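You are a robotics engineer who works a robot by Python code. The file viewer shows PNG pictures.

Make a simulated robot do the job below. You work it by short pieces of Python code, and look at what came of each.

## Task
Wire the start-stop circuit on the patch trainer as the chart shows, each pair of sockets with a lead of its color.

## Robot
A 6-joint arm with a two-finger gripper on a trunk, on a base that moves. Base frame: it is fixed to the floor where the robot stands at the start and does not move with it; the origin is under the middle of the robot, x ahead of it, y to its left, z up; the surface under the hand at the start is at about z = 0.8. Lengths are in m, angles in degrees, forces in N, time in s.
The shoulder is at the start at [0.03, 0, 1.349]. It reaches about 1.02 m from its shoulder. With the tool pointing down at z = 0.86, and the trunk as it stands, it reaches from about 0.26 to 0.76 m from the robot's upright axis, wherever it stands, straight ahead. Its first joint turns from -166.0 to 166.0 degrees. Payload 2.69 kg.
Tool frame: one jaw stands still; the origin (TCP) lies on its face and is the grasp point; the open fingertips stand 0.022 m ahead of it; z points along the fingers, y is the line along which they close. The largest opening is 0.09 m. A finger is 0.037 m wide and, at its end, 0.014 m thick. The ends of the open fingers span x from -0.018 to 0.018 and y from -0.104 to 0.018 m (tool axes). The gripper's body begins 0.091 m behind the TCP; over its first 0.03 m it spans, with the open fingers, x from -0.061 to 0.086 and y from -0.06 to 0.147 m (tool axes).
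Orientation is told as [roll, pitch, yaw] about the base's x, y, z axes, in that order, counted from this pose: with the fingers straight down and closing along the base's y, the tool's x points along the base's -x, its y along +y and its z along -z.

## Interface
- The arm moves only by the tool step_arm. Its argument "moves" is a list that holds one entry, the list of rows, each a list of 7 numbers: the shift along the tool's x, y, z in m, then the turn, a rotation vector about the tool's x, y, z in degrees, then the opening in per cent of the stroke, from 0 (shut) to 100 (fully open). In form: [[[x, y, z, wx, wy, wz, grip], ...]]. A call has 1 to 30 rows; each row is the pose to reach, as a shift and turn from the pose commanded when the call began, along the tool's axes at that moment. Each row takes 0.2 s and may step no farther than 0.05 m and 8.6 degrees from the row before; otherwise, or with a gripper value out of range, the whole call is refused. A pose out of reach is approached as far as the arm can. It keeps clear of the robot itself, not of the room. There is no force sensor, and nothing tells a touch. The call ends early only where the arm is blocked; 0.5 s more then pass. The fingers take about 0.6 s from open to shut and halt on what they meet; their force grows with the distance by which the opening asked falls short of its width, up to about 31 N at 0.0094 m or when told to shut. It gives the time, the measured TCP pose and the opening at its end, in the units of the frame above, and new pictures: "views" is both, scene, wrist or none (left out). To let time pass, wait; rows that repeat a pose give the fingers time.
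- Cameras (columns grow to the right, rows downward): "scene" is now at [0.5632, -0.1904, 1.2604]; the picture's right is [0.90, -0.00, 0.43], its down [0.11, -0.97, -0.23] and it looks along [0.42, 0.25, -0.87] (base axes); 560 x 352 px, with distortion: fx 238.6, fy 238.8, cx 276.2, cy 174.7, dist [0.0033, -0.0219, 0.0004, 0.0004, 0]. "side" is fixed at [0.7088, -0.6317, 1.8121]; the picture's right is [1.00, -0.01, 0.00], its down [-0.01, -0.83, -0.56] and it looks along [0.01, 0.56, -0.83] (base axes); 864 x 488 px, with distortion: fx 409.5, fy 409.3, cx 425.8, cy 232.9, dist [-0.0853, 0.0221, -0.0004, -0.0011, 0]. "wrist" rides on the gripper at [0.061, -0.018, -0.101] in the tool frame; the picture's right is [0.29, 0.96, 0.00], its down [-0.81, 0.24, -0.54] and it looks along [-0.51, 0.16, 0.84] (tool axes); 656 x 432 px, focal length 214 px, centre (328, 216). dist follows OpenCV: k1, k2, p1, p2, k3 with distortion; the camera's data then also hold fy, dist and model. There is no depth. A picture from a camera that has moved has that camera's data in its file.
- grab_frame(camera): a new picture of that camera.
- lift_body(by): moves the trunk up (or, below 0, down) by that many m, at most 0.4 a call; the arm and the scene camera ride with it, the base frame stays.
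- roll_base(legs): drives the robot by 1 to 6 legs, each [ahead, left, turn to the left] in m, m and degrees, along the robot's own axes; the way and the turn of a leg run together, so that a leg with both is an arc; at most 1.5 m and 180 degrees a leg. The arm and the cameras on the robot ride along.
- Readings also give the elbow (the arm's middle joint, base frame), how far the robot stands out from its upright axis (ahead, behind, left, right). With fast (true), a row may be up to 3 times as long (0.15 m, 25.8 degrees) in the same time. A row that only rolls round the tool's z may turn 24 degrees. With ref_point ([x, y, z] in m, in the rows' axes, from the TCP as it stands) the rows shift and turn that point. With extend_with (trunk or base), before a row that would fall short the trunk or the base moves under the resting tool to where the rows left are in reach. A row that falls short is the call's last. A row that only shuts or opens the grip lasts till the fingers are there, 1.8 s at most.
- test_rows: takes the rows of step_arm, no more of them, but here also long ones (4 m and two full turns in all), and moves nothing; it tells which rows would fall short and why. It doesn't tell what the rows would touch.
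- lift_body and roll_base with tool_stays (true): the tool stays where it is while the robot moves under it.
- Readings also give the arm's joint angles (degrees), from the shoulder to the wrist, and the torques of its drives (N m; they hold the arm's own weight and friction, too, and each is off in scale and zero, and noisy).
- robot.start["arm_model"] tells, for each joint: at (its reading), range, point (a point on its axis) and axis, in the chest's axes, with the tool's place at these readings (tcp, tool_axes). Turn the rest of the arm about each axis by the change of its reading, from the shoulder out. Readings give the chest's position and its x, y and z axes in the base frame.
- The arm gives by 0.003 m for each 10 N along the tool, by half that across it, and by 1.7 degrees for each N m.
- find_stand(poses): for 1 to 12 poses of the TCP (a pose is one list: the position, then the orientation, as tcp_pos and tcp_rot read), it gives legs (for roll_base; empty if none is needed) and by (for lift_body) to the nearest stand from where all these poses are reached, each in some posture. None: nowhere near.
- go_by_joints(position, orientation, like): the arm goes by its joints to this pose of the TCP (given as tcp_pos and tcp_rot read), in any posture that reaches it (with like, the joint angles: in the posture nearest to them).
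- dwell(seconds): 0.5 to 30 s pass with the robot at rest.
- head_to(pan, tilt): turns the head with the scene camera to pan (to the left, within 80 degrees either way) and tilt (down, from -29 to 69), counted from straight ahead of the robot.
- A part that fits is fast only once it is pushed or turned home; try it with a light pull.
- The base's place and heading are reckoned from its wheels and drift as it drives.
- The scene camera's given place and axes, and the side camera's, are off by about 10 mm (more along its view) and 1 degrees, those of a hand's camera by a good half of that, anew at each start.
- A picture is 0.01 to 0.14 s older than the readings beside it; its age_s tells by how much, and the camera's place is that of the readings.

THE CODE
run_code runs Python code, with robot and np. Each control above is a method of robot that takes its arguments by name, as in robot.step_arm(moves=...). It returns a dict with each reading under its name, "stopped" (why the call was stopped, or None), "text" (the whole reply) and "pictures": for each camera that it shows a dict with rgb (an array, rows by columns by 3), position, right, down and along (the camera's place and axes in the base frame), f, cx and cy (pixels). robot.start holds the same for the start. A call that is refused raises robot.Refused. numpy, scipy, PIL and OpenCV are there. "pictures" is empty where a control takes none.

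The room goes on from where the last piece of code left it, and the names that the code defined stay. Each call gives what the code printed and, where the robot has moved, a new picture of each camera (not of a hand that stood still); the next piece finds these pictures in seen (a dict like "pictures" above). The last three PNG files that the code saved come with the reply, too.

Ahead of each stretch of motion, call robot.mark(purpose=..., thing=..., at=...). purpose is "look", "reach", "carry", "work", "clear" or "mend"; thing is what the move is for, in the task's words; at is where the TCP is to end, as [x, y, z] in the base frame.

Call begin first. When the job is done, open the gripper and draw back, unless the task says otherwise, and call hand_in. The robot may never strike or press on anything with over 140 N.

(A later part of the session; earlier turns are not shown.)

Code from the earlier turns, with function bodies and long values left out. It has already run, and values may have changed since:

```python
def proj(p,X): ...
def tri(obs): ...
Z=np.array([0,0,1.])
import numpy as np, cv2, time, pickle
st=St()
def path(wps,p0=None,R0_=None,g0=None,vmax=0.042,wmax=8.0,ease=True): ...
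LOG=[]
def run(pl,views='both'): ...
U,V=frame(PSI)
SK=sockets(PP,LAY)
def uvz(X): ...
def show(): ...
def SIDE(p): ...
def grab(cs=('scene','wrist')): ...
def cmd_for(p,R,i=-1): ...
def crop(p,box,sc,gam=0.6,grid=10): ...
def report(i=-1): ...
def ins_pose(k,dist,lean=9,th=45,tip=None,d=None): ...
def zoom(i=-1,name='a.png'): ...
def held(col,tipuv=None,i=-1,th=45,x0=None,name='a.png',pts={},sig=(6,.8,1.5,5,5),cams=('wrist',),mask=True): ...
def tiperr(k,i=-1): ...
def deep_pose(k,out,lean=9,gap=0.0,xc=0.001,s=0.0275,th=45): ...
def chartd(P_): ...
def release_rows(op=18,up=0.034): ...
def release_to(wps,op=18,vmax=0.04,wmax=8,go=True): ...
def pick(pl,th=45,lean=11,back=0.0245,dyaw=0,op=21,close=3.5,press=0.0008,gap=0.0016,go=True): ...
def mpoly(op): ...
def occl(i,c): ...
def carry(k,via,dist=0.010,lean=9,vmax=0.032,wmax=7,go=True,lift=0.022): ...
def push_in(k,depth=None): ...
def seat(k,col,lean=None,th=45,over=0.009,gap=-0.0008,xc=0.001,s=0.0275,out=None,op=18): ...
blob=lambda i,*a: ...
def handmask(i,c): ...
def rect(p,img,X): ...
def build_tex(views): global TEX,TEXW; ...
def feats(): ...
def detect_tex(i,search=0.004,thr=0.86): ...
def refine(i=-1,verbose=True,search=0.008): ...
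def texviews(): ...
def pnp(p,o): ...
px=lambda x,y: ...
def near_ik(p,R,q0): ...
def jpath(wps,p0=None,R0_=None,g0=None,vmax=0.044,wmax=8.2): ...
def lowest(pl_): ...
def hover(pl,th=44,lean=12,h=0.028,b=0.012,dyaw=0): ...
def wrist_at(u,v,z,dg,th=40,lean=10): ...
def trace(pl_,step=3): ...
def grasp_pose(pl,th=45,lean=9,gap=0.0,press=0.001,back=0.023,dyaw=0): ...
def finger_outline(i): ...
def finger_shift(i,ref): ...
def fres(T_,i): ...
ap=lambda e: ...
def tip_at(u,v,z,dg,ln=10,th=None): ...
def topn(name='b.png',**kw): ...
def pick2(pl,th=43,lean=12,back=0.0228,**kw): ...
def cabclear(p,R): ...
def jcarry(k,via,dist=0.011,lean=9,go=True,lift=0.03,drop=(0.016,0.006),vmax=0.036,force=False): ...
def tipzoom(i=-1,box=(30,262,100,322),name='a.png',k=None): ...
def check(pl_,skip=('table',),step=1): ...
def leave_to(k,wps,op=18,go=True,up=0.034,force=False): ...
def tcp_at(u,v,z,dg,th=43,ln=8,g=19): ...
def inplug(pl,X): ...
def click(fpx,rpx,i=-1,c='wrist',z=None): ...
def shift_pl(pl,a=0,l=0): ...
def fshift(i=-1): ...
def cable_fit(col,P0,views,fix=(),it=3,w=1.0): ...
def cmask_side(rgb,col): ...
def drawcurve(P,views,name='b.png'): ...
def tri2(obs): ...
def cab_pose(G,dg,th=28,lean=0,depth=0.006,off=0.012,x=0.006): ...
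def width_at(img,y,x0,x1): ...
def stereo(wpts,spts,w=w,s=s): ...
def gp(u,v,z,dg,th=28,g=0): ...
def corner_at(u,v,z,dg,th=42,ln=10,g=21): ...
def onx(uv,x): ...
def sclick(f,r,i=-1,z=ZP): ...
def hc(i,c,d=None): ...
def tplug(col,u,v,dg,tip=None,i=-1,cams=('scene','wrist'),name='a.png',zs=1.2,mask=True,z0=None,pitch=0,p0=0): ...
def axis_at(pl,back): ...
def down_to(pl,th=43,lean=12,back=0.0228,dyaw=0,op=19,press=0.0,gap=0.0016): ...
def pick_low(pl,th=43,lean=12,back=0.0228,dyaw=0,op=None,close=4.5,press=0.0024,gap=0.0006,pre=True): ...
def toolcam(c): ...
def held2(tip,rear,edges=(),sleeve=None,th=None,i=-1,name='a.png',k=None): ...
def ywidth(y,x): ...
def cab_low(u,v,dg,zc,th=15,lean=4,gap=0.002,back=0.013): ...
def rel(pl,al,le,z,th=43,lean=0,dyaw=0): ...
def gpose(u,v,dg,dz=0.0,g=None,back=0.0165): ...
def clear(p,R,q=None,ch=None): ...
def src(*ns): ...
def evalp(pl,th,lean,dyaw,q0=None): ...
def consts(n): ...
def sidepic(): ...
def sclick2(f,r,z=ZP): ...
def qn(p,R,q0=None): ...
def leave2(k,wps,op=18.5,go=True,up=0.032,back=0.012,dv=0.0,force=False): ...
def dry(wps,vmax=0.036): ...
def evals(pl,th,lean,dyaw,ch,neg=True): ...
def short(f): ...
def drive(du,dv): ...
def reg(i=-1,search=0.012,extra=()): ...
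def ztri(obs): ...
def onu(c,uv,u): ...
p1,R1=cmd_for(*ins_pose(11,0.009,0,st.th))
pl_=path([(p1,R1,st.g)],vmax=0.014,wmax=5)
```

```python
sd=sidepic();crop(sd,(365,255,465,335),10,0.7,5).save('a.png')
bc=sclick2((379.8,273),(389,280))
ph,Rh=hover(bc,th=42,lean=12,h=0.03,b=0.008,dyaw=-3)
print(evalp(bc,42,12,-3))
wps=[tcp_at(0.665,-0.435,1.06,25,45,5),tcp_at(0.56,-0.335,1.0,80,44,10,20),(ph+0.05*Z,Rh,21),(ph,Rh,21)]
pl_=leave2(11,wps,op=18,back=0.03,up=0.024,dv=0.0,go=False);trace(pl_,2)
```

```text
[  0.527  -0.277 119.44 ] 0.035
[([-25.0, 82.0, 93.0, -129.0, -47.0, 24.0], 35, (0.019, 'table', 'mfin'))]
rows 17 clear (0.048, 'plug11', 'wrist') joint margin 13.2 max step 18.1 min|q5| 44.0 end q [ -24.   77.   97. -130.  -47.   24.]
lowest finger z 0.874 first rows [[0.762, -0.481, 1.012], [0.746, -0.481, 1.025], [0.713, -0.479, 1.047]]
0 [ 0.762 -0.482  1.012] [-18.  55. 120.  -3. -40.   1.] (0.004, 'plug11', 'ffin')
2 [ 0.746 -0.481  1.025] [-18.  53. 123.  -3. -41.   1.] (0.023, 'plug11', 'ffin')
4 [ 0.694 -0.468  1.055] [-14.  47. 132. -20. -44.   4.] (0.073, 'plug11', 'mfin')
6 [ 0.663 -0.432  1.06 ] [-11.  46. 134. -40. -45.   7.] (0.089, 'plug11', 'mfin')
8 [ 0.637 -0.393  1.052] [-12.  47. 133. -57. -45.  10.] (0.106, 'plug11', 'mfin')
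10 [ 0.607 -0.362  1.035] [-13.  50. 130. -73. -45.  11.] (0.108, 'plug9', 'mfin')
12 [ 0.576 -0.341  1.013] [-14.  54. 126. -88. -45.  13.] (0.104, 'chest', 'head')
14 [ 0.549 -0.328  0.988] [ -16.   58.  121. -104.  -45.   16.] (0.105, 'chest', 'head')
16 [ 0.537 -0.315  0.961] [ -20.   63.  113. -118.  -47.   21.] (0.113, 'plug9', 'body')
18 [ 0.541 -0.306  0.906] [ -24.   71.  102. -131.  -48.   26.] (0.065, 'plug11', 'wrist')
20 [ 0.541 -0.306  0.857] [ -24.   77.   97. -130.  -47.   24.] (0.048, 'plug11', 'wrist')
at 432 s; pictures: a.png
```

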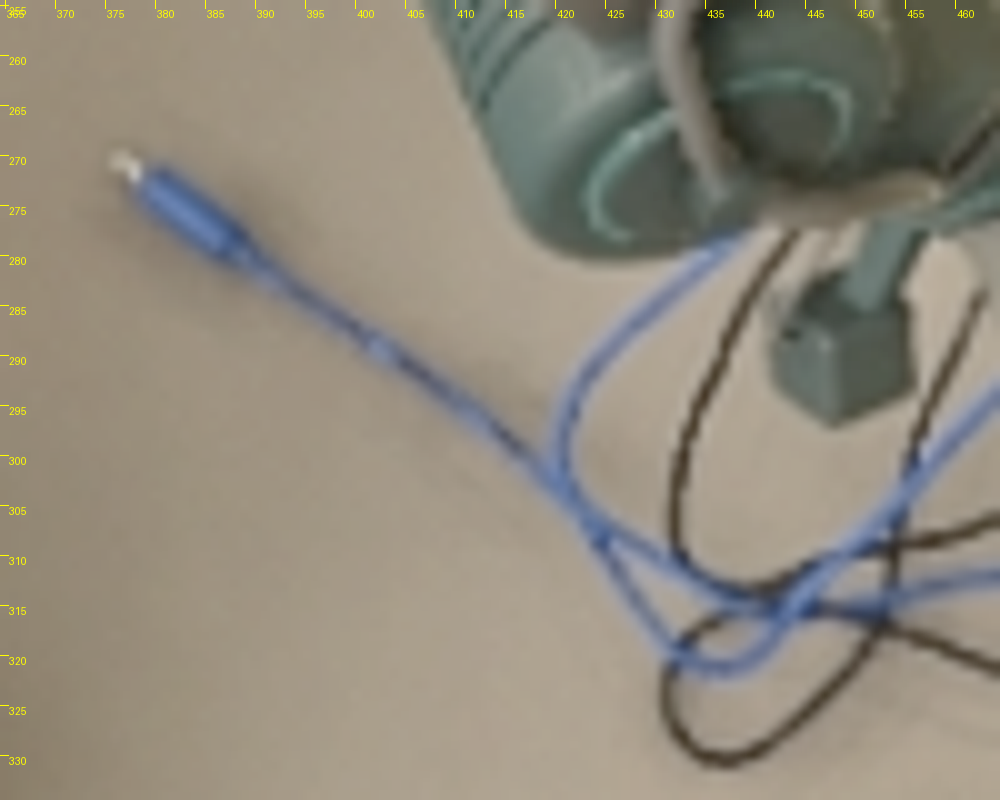

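```python
ph,Rh=hover(bc,th=42,lean=12,h=0.03,b=0.008,dyaw=-12)
wps=[tcp_at(0.665,-0.435,1.06,25,45,5),tcp_at(0.555,-0.335,1.0,76,44,10,20),(ph+0.05*Z,Rh,23),(ph,Rh,23)]
robot.mark(purpose='reach',thing='blue lead for 8-11, second plug',at=[float(a) for a in ph])
pl_=leave2(11,wps,op=18,back=0.03,up=0.024,dv=0.0,go=True)
```

```text
rows 15 clear (0.049, 'table', 'mfin') joint margin 13.2 max step 19.9 min|q5| 45.0 end q [ -22.   77.  100. -121.  -45.   21.]
lowest finger z 0.877 first rows [[0.762, -0.481, 1.012], [0.745, -0.481, 1.026], [0.711, -0.478, 1.048]]
t 436.1 tcp uvz [ 0.5393 -0.3045  0.8546] err mm [-1.6  1.3 -2.2] deg [ 0.13 -0.11  0.01] op 0.0204 q [ -22.8   76.8  101.  -119.7  -44.4   20. ] tq [  0.39 -29.94  -1.38   0.27  -2.01   0.25] log 141
log 141 {'w': ([], 0), 's': ([], 0)} d mm [0. 0. 0.] sd [0.7 0.7 0.7] chi None
hand-cmd mm [-0.7  1.  -1.7] deg [ 0.08 -0.08 -0.02] corner z 0.8279
at 436 s; pictures: scene, wrist, side
```

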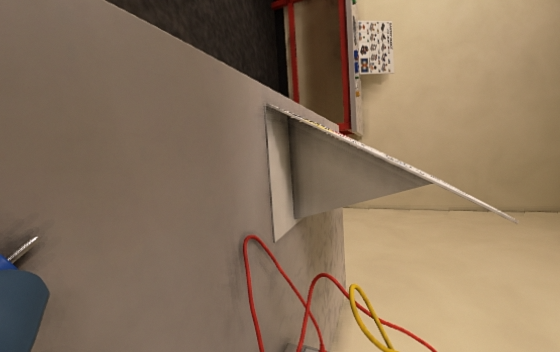

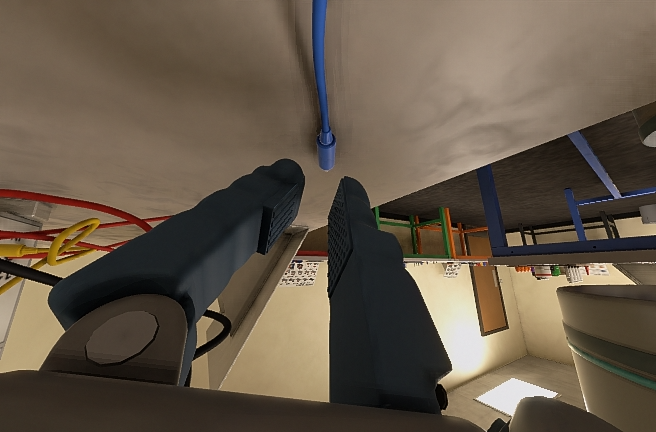

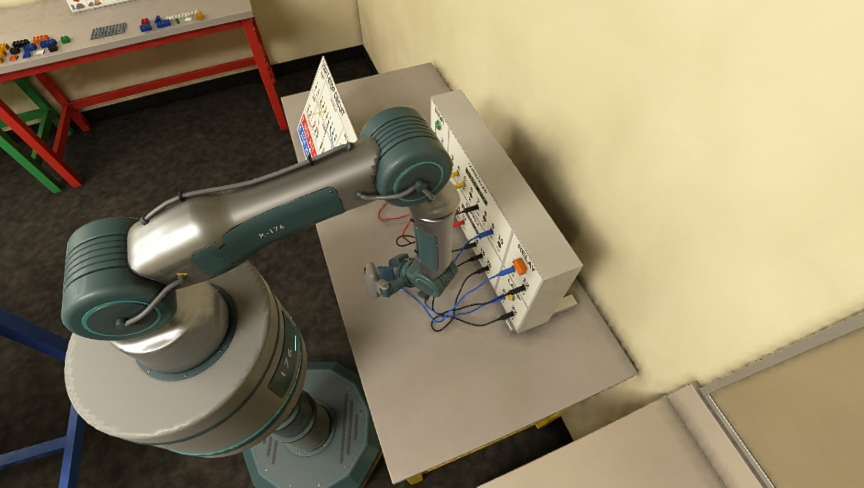

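```python
i=len(LOG)-1
c0=click((326,164),(326.5,139));print(c0)
pl=tplug('b',*c0,cams=('wrist',),zs=0.05,mask=False)
s_=fshift();LOG[i]['ss']=s_
pl2=tplug('b',*pl[:3],tip=np.array((38.5,237.5)),cams=('wrist',),zs=1.5,pitch=3,mask=False,name='c.png')
```

```text
click len 0.033
(np.float64(0.5272728194908672), np.float64(-0.27546719413251003), 118.2071172356589)
  edges {'wrist': 73} median px 0.21 sd [0.2 0.2 0.3 0.1 0.1]
plug u,v,dir,z,pitch [  0.5283  -0.2773 119.0193   0.8066  -0.0046] moved [ 1.  -1.9  0.8 -0.  -0. ]
scene shift (array([ 7.3594, -4.108 ]), np.float64(0.18139573722672975))
  edges {'wrist': 73} median px 0.2 sd [0.2 0.3 0.2 0.2 0.7]
plug u,v,dir,z,pitch [  0.5283  -0.2773 118.8799   0.8063  -1.7725] moved [ 0.   0.  -0.1 -0.3 -1.8]
at 436 s; pictures: a.png, c.png
```

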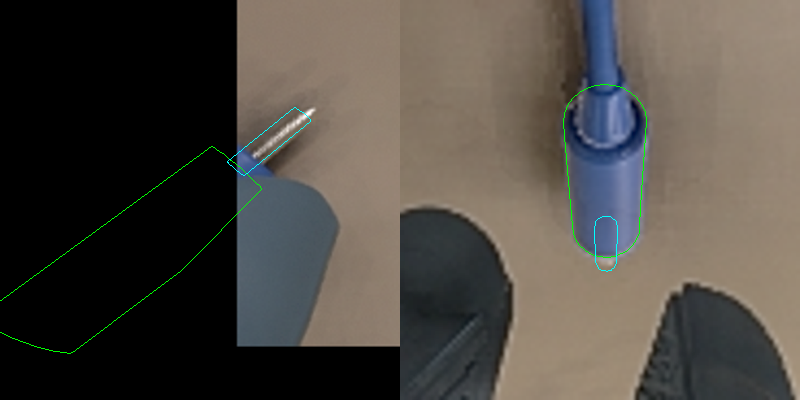

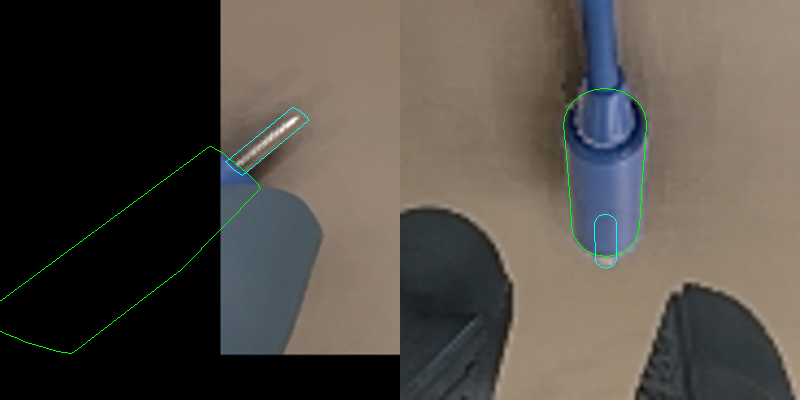

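```python
kw=dict(th=42,lean=12,back=0.0232,dyaw=-11,gap=0.002,press=0.0029)
pg,Rg=grasp_pose(pl,**kw)
robot.mark(purpose='reach',thing='blue lead for 8-11, second plug',at=[float(a) for a in pg])
pick2(pl,op=23,**kw)
```

```text
rows 6 clear (0.019, 'table', 'mfin') joint margin 36.9 max step 1.6 min|q5| 45.0 end q [ -23.   81.   97. -120.  -45.   20.]
t 437.8 tcp uvz [ 0.5388 -0.3004  0.8261] err mm [-0.3  0.1 -0.5] deg [ 0.09 -0.05 -0.16] op 0.0084 q [ -23.6   81.    97.1 -119.4  -44.3   20. ] tq [ -0.63 -29.78  -1.07   0.25  -1.95   0.33] log 142
log 142 {'w': ([], 0), 's': ([], 0)} d mm [0. 0. 0.] sd [0.7 0.7 0.7] chi None
hand-cmd mm [ 0.1  0.6 -0.7] deg [ 0.1   0.05 -0.11] corner z 0.7987
at 438 s; pictures: scene, wrist, side, a.png
```

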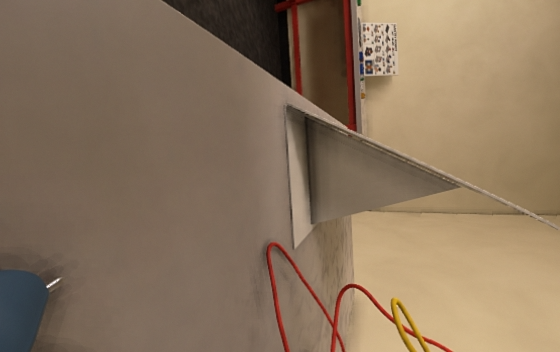

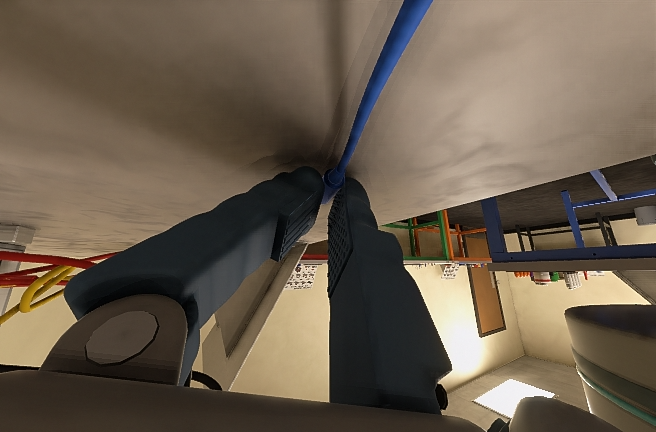

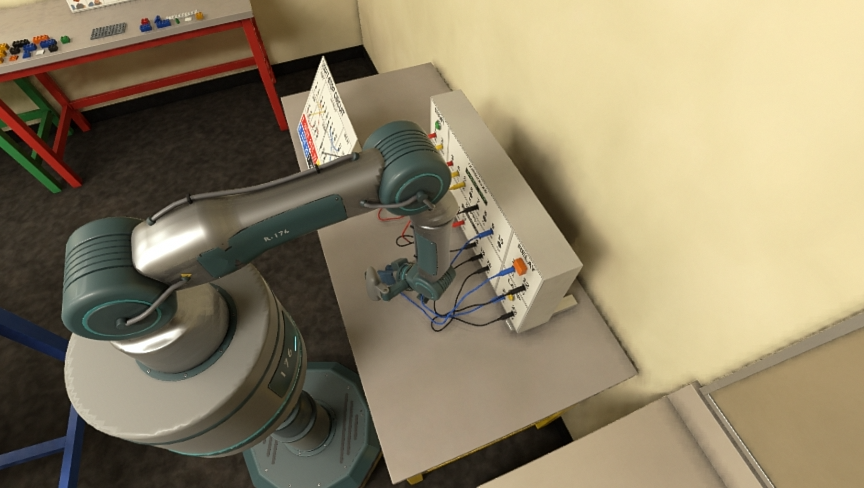

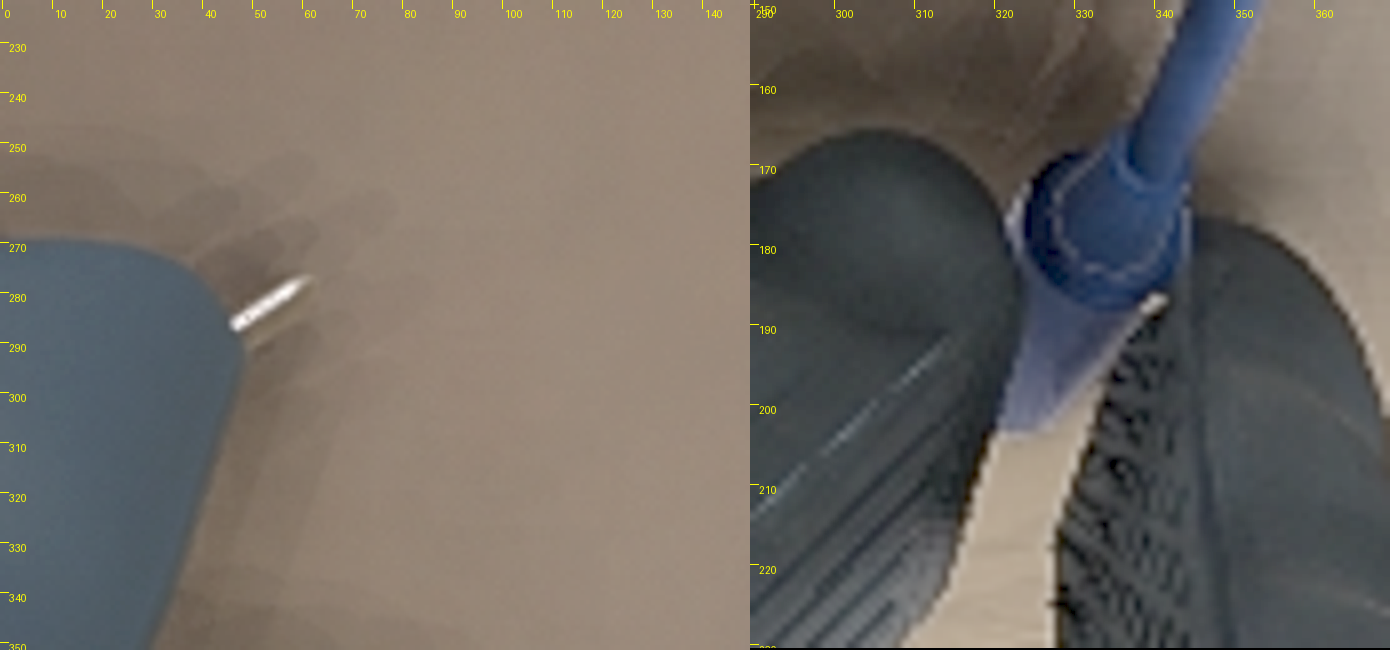

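```python
s_=fshift()
x=held2(np.array((63.3,277.7))-s_,(333.6,178.6),[(329.3,199),(333.5,194)],(340,169),th=42,name='b.png')
via=[tip_at(0.535,-0.285,0.95,92,11),tip_at(0.615,-0.32,1.035,44,6),tip_at(0.715,-0.335,1.04,6,2)]
pl_=jcarry(8,via,lean=1,lift=0.03,go=False,vmax=0.036);trace(pl_,2)
robot.mark(purpose='carry',thing='blue plug to socket 8',at=[float(a) for a in ins_pose(8,0.011,1,st.th)[0]])
if abs(st.hx[4])<8 and abs(st.hx[3])<6: pl_=jcarry(8,via,lean=1,lift=0.03,go=True,vmax=0.036,dist=0.010)
```

```text
scene shift (array([ 7.4816, -4.2656]), np.float64(0.15428055632034712))
held x [-3.2  0.1  4.2 -1.  -3.1] sd [0.2 0.1 0.2 0.4 0.4] res [ 0.  -0.  -0.3 -0.5  0.3  0.5  0.2 -0.5] room 0.0076 dir [-0.261  0.965 -0.028]
rows 19 clear (0.025, 'plug9', 'mfin') joint margin 7.1 max step 12.9 min|q5| 35.0 end q [-36.  53. 119.  14. -35.  -1.]
0 [ 0.54  -0.3    0.844] [ -23.   79.   99. -121.  -45.   21.] (0.036, 'table', 'mfin')
2 [ 0.537 -0.311  0.911] [ -21.   69.  109. -117.  -44.   20.] (0.094, 'plug11', 'wrist')
4 [ 0.532 -0.318  0.978] [ -18.   59.  122. -103.  -43.   15.] (0.096, 'chest', 'head')
6 [ 0.539 -0.309  1.024] [-19.  51. 132. -83. -44.   9.] (0.077, 'chest', 'head')
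8 [ 0.558 -0.318  1.047] [-19.  47. 138. -64. -45.   5.] (0.078, 'chest', 'head')
10 [ 0.587 -0.341  1.054] [-20.  45. 140. -47. -46.   3.] (0.084, 'chest', 'wrist')
12 [ 0.622 -0.354  1.051] [-25.  45. 139. -26. -45.   3.] (0.09, 'chest', 'wrist')
14 [ 0.656 -0.339  1.052] [-34.  45. 135.  -1. -41.   3.] (0.1, 'plug9', 'mfin')
16 [ 0.712 -0.334  1.042] [-37.  49. 126.  13. -38.   1.] (0.054, 'plug9', 'mfin')
18 [ 0.748 -0.331  1.023] [-36.  53. 119.  14. -35.  -1.] (0.017, 'plug9', 'mfin')
rows 19 clear (0.024, 'plug9', 'mfin') joint margin 7.1 max step 12.9 min|q5| 35.0 end q [-36.  53. 119.  14. -35.  -1.]
STOPPED/short stopped in row 8: the arm was blocked; the commanded pose is now the measured one time: 439.9
tcp_pos: [0.6464, -0.0891, 0.9999]
tcp_rot: [19.8, -46.8, 90.3]
opening: 0.0084
joint angles: [-17.2, 58.4, 0.0, 117.8, -101.6, -50.5, 21.9]
joint torques: [-1.41, -25.66, 0.46, -2.57, -0.44, -2.58, 0.57]
elbow: [0.6612, -0.2726, 1.5271]
joints allow a turn about the tool's z of: [150.0, -190.0]
trunk travel left (down, up): [-0.418, 0.122]
robot x, y, heading: [0.2815, -0.3814, 0.2]
stands out: [0.508, 0.27, 0.32, 0.27]
chest position: [0.2877, -0.3822, 1.3486]
chest axes: [[0.9999, 0.0089, -0.0057], [-0.0089, 1.0, -0.0018], [0.0056, 0.0019, 1.0]]
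head pan, tilt: [-26.0, 25.1]
stopped in row 8: the arm was blocked; the commanded pose is now the measured one
t 439.9 tcp uvz [ 0.5803 -0.3093  0.9999] err mm [0. 0. 0.] deg [0. 0. 0.] op 0.0084 q [ -17.2   58.4  117.8 -101.6  -50.5   21.9] tq [ -1.41 -25.66  -2.57  -0.44  -2.58   0.57] log 142
log 142 {'w': ([], 0), 's': ([], 0)} d mm [0. 0. 0.] sd [0.7 0.7 0.7] chi None
hand-cmd mm [ 0.1  0.6 -0.7] deg [ 0.1   0.05 -0.11] corner z 0.7987
at 440 s; pictures: scene, wrist, side, b.png, a.png
```

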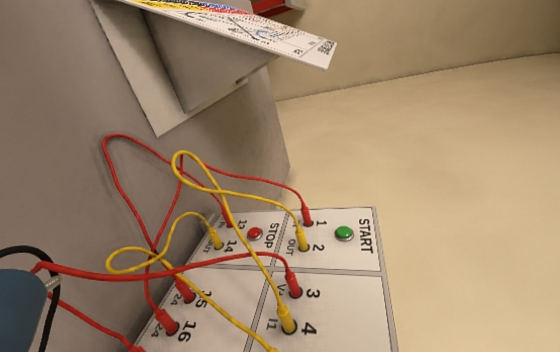

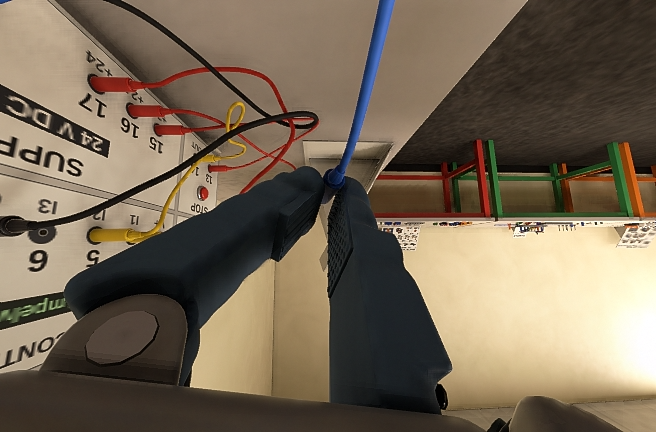

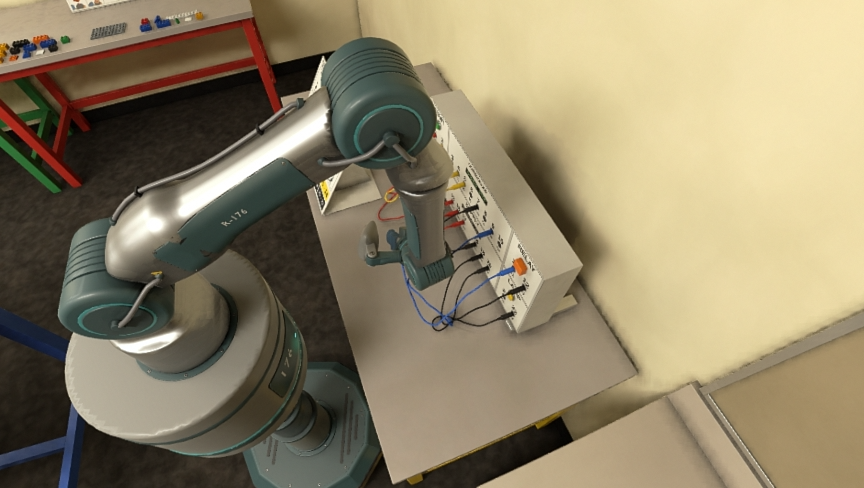

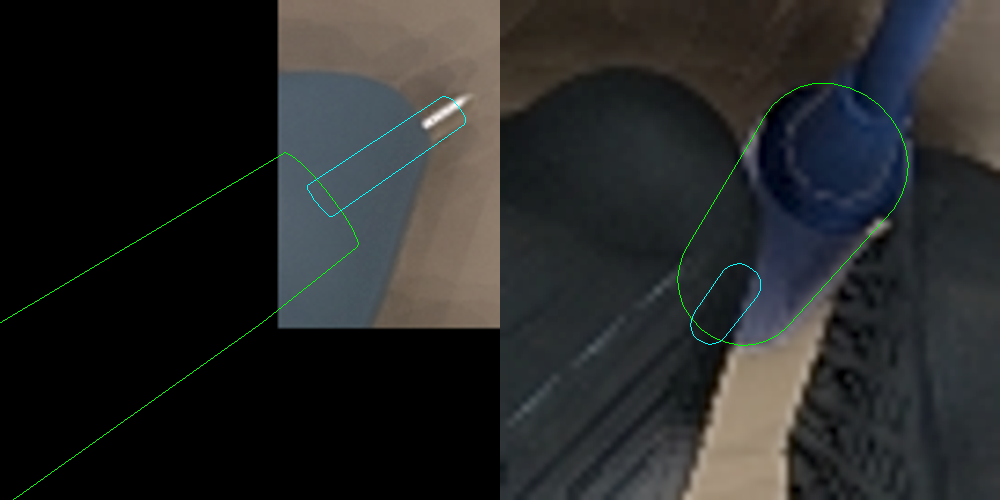

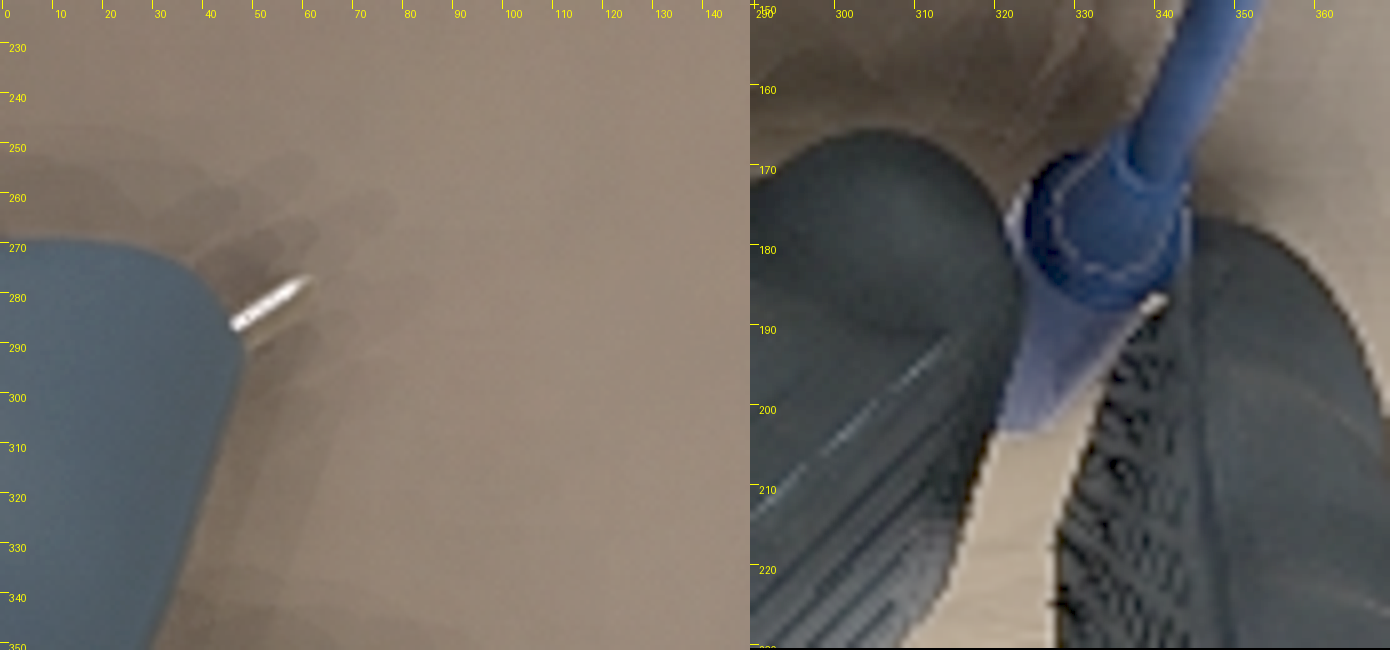

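```python
import inspect
grab()
sp=sidepic()
from PIL import Image
print(type(sp))
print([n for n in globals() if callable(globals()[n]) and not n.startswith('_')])
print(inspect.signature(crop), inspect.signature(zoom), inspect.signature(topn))
print(uvz(st.cp), st.q, st.g)
print(seen.keys())
```

```text
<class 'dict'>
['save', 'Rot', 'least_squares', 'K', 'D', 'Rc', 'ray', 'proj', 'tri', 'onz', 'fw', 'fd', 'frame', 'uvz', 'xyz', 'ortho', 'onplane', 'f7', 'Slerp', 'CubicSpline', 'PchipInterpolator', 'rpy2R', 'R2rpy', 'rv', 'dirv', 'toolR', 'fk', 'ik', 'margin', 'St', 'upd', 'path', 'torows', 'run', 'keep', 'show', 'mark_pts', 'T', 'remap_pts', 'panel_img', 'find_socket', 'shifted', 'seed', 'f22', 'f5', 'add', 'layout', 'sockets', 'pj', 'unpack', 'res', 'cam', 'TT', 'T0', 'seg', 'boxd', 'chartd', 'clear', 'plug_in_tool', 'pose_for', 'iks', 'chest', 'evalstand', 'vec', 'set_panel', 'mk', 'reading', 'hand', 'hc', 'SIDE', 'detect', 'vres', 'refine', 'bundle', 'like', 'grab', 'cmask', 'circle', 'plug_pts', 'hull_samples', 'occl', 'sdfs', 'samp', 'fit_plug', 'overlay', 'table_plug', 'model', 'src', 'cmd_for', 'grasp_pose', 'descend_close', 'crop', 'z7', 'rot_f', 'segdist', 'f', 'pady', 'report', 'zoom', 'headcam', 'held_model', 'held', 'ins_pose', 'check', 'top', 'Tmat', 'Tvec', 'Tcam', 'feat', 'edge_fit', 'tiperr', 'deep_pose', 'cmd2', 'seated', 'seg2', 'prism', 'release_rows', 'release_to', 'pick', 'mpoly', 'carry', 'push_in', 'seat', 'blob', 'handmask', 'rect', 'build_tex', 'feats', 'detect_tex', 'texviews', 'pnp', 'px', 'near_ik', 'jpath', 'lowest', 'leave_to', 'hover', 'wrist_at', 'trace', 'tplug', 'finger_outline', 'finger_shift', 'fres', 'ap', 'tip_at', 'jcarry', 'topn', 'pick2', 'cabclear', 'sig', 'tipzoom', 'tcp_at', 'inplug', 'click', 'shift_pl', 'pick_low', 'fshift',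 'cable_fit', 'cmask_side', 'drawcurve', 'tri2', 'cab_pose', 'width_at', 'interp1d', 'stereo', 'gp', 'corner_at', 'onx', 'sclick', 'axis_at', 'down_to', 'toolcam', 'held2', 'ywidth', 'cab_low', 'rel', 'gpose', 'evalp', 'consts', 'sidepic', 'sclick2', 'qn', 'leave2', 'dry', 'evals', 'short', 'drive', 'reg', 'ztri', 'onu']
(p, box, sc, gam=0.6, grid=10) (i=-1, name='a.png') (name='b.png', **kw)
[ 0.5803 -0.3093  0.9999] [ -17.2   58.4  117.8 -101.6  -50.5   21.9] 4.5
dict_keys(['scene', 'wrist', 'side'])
at 441 s; pictures: none, as the robot has not moved
```

```python
print(sp.keys(), type(LOG[-1]), len(LOG))
print(LOG[-1].keys())
Image.fromarray(sp['rgb']).resize((1728,976),Image.LANCZOS).save('a.png')
Image.fromarray(LOG[-1]['wrist']['rgb']).resize((1312,864),Image.LANCZOS).save('b.png')
Image.fromarray(LOG[-1]['scene']['rgb']).resize((1400,880),Image.LANCZOS).save('c.png')
```

```text
dict_keys(['position', 'right', 'down', 'along', 'f', 'cx', 'cy', 'fy', 'dist', 'model', 'age_s', 'rgb']) <class 'dict'> 144
dict_keys(['p', 'R', 'cp', 'cR', 'q', 'op', 'pics', 'base', 'head'])
Traceback (most recent call last):
  File "code297", line 4, in <module>
    Image.fromarray(LOG[-1]['wrist']['rgb']).resize((1312,864),Image.LANCZOS).save('b.png')
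                    ~~~~~~~^^^^^^^^^
KeyError: 'wrist'
at 441 s; pictures: a.png
```

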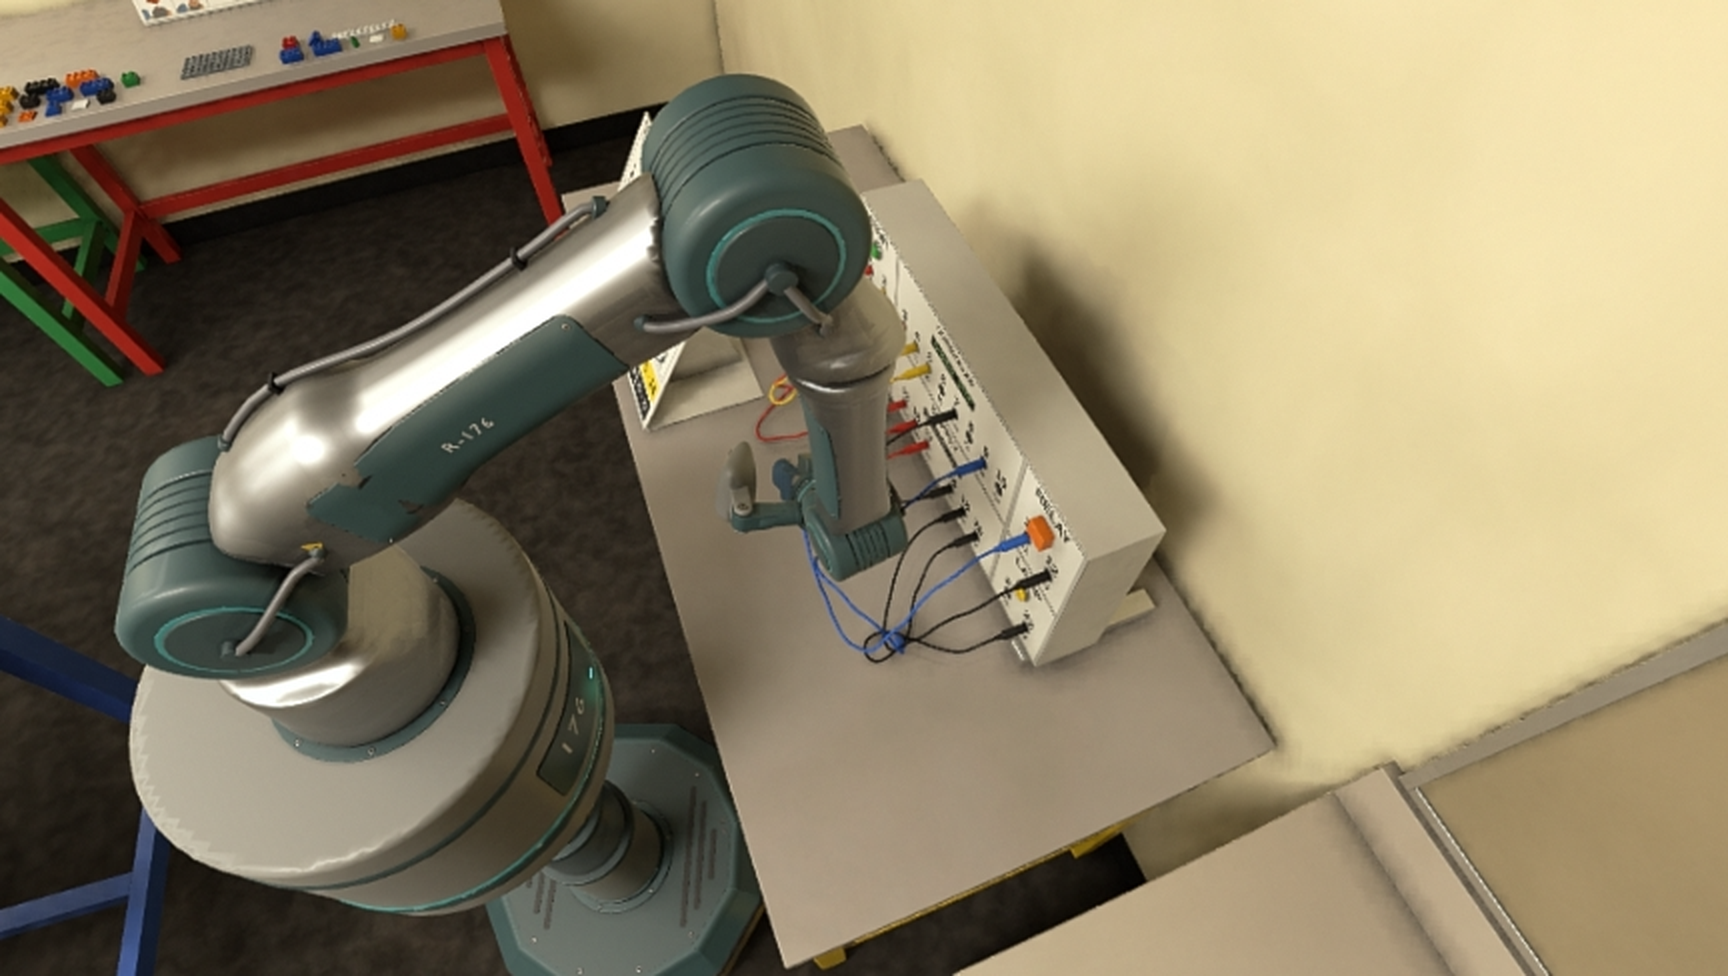

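```python
P=LOG[-1]['pics']
print(P.keys())
crop(sp,(340,190,560,350),7,0.8,20).save('a.png')
Image.fromarray(P['wrist']['rgb']).resize((1312,864),Image.LANCZOS).save('b.png')
Image.fromarray(P['scene']['rgb']).resize((1400,880),Image.LANCZOS).save('c.png')
```

```text
dict_keys(['scene', 'wrist'])
at 441 s; pictures: a.png, b.png, c.png
```

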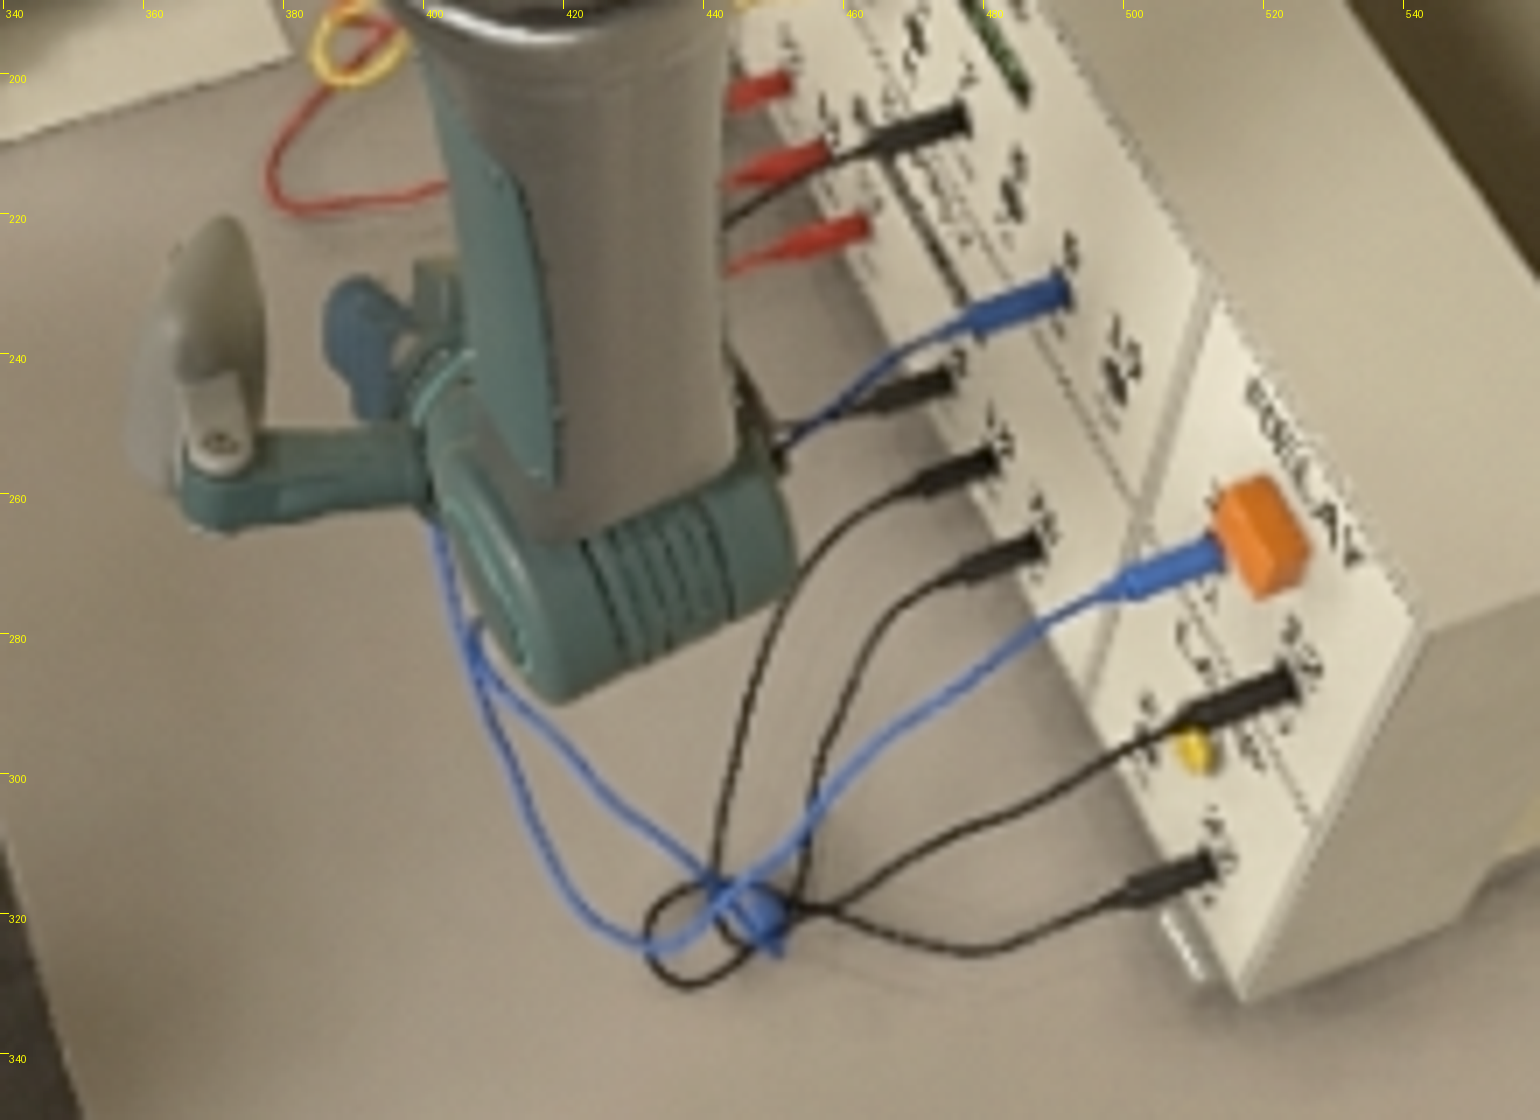

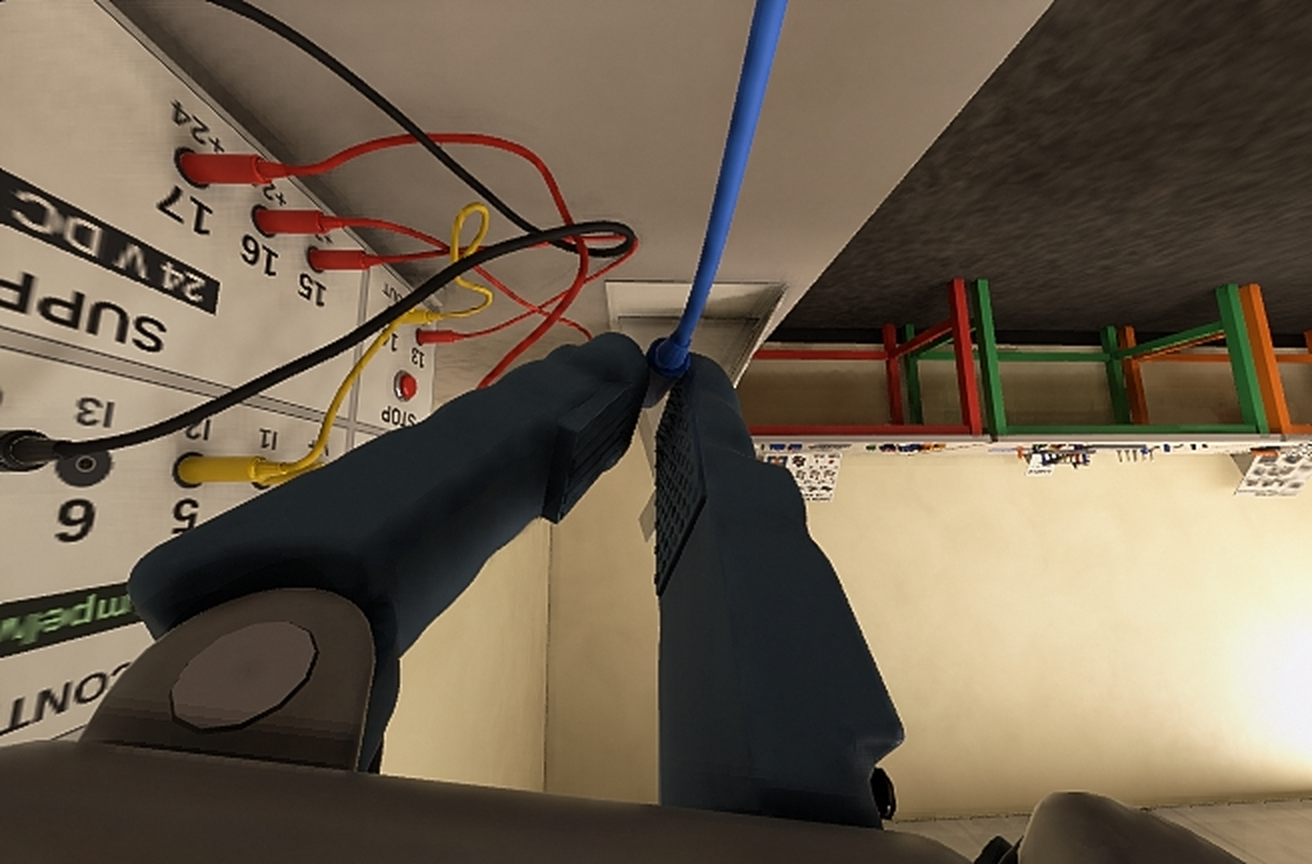

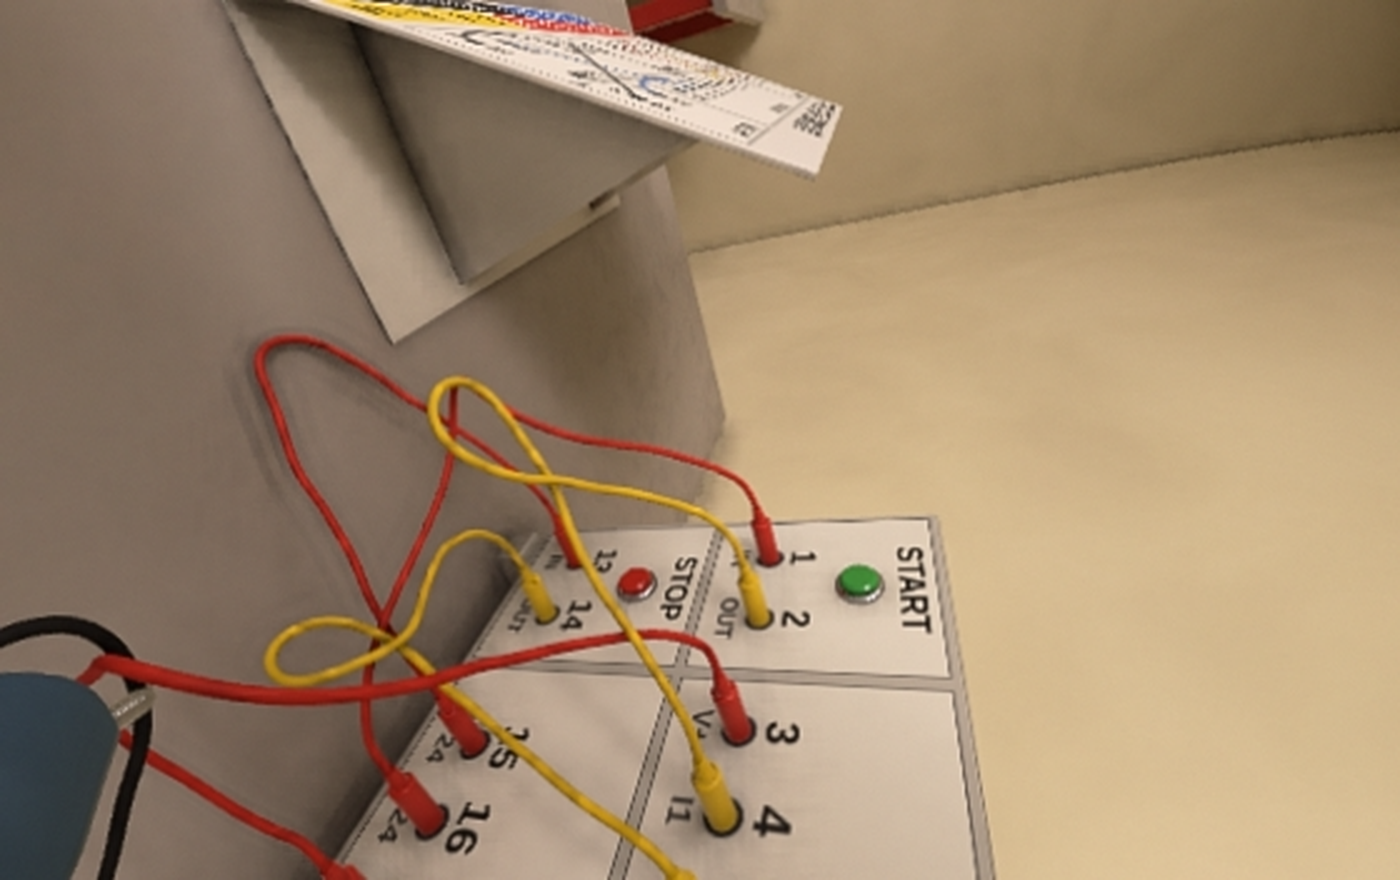

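```python
print({k:uvz(SK[k]).round(3).tolist() for k in SK})
for i in range(128,len(LOG)):
    L=LOG[i];print(i,uvz(L['p']).round(3),round(L['op'],4),list(L['pics'].keys()),L['q'].round(0))
crop(sp,(420,260,540,345),12,0.8,10).save('a.png')
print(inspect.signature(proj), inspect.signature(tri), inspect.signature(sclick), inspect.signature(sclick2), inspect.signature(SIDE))
```

```text
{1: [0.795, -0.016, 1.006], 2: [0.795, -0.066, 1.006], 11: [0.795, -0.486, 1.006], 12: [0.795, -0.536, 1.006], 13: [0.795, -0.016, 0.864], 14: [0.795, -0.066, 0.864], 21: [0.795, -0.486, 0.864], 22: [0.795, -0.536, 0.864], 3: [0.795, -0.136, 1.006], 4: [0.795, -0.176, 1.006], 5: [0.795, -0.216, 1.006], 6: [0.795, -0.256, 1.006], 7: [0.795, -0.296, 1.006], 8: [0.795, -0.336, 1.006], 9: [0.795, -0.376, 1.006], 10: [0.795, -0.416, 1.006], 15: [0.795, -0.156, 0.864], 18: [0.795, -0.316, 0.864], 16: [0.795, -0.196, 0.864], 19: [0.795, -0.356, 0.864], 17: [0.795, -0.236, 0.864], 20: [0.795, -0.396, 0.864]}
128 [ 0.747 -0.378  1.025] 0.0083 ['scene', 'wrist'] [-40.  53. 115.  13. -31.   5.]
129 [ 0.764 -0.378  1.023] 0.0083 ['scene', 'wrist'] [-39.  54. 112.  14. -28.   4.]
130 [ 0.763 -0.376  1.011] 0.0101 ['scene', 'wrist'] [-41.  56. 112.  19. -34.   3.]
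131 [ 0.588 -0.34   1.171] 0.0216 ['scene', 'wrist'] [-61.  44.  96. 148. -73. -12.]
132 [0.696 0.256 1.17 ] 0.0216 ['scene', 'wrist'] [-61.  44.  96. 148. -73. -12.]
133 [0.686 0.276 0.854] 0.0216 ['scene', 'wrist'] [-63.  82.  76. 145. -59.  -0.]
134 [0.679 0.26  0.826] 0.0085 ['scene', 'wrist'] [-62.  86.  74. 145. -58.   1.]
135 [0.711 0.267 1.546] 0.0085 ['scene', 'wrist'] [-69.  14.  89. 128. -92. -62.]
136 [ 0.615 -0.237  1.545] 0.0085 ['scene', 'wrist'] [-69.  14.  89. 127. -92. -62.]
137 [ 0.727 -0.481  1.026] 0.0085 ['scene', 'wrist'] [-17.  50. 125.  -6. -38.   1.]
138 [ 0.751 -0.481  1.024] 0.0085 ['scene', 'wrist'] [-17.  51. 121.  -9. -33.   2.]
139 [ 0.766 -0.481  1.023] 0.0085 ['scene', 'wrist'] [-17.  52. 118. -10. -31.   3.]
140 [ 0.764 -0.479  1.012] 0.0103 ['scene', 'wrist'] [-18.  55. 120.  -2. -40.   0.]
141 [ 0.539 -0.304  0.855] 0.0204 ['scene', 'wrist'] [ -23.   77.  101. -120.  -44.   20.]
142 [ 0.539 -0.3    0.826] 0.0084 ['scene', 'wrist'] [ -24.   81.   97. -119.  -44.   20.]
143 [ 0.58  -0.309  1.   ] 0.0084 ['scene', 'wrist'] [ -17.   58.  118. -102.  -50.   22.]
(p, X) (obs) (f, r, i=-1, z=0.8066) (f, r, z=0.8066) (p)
at 441 s; pictures: a.png
```

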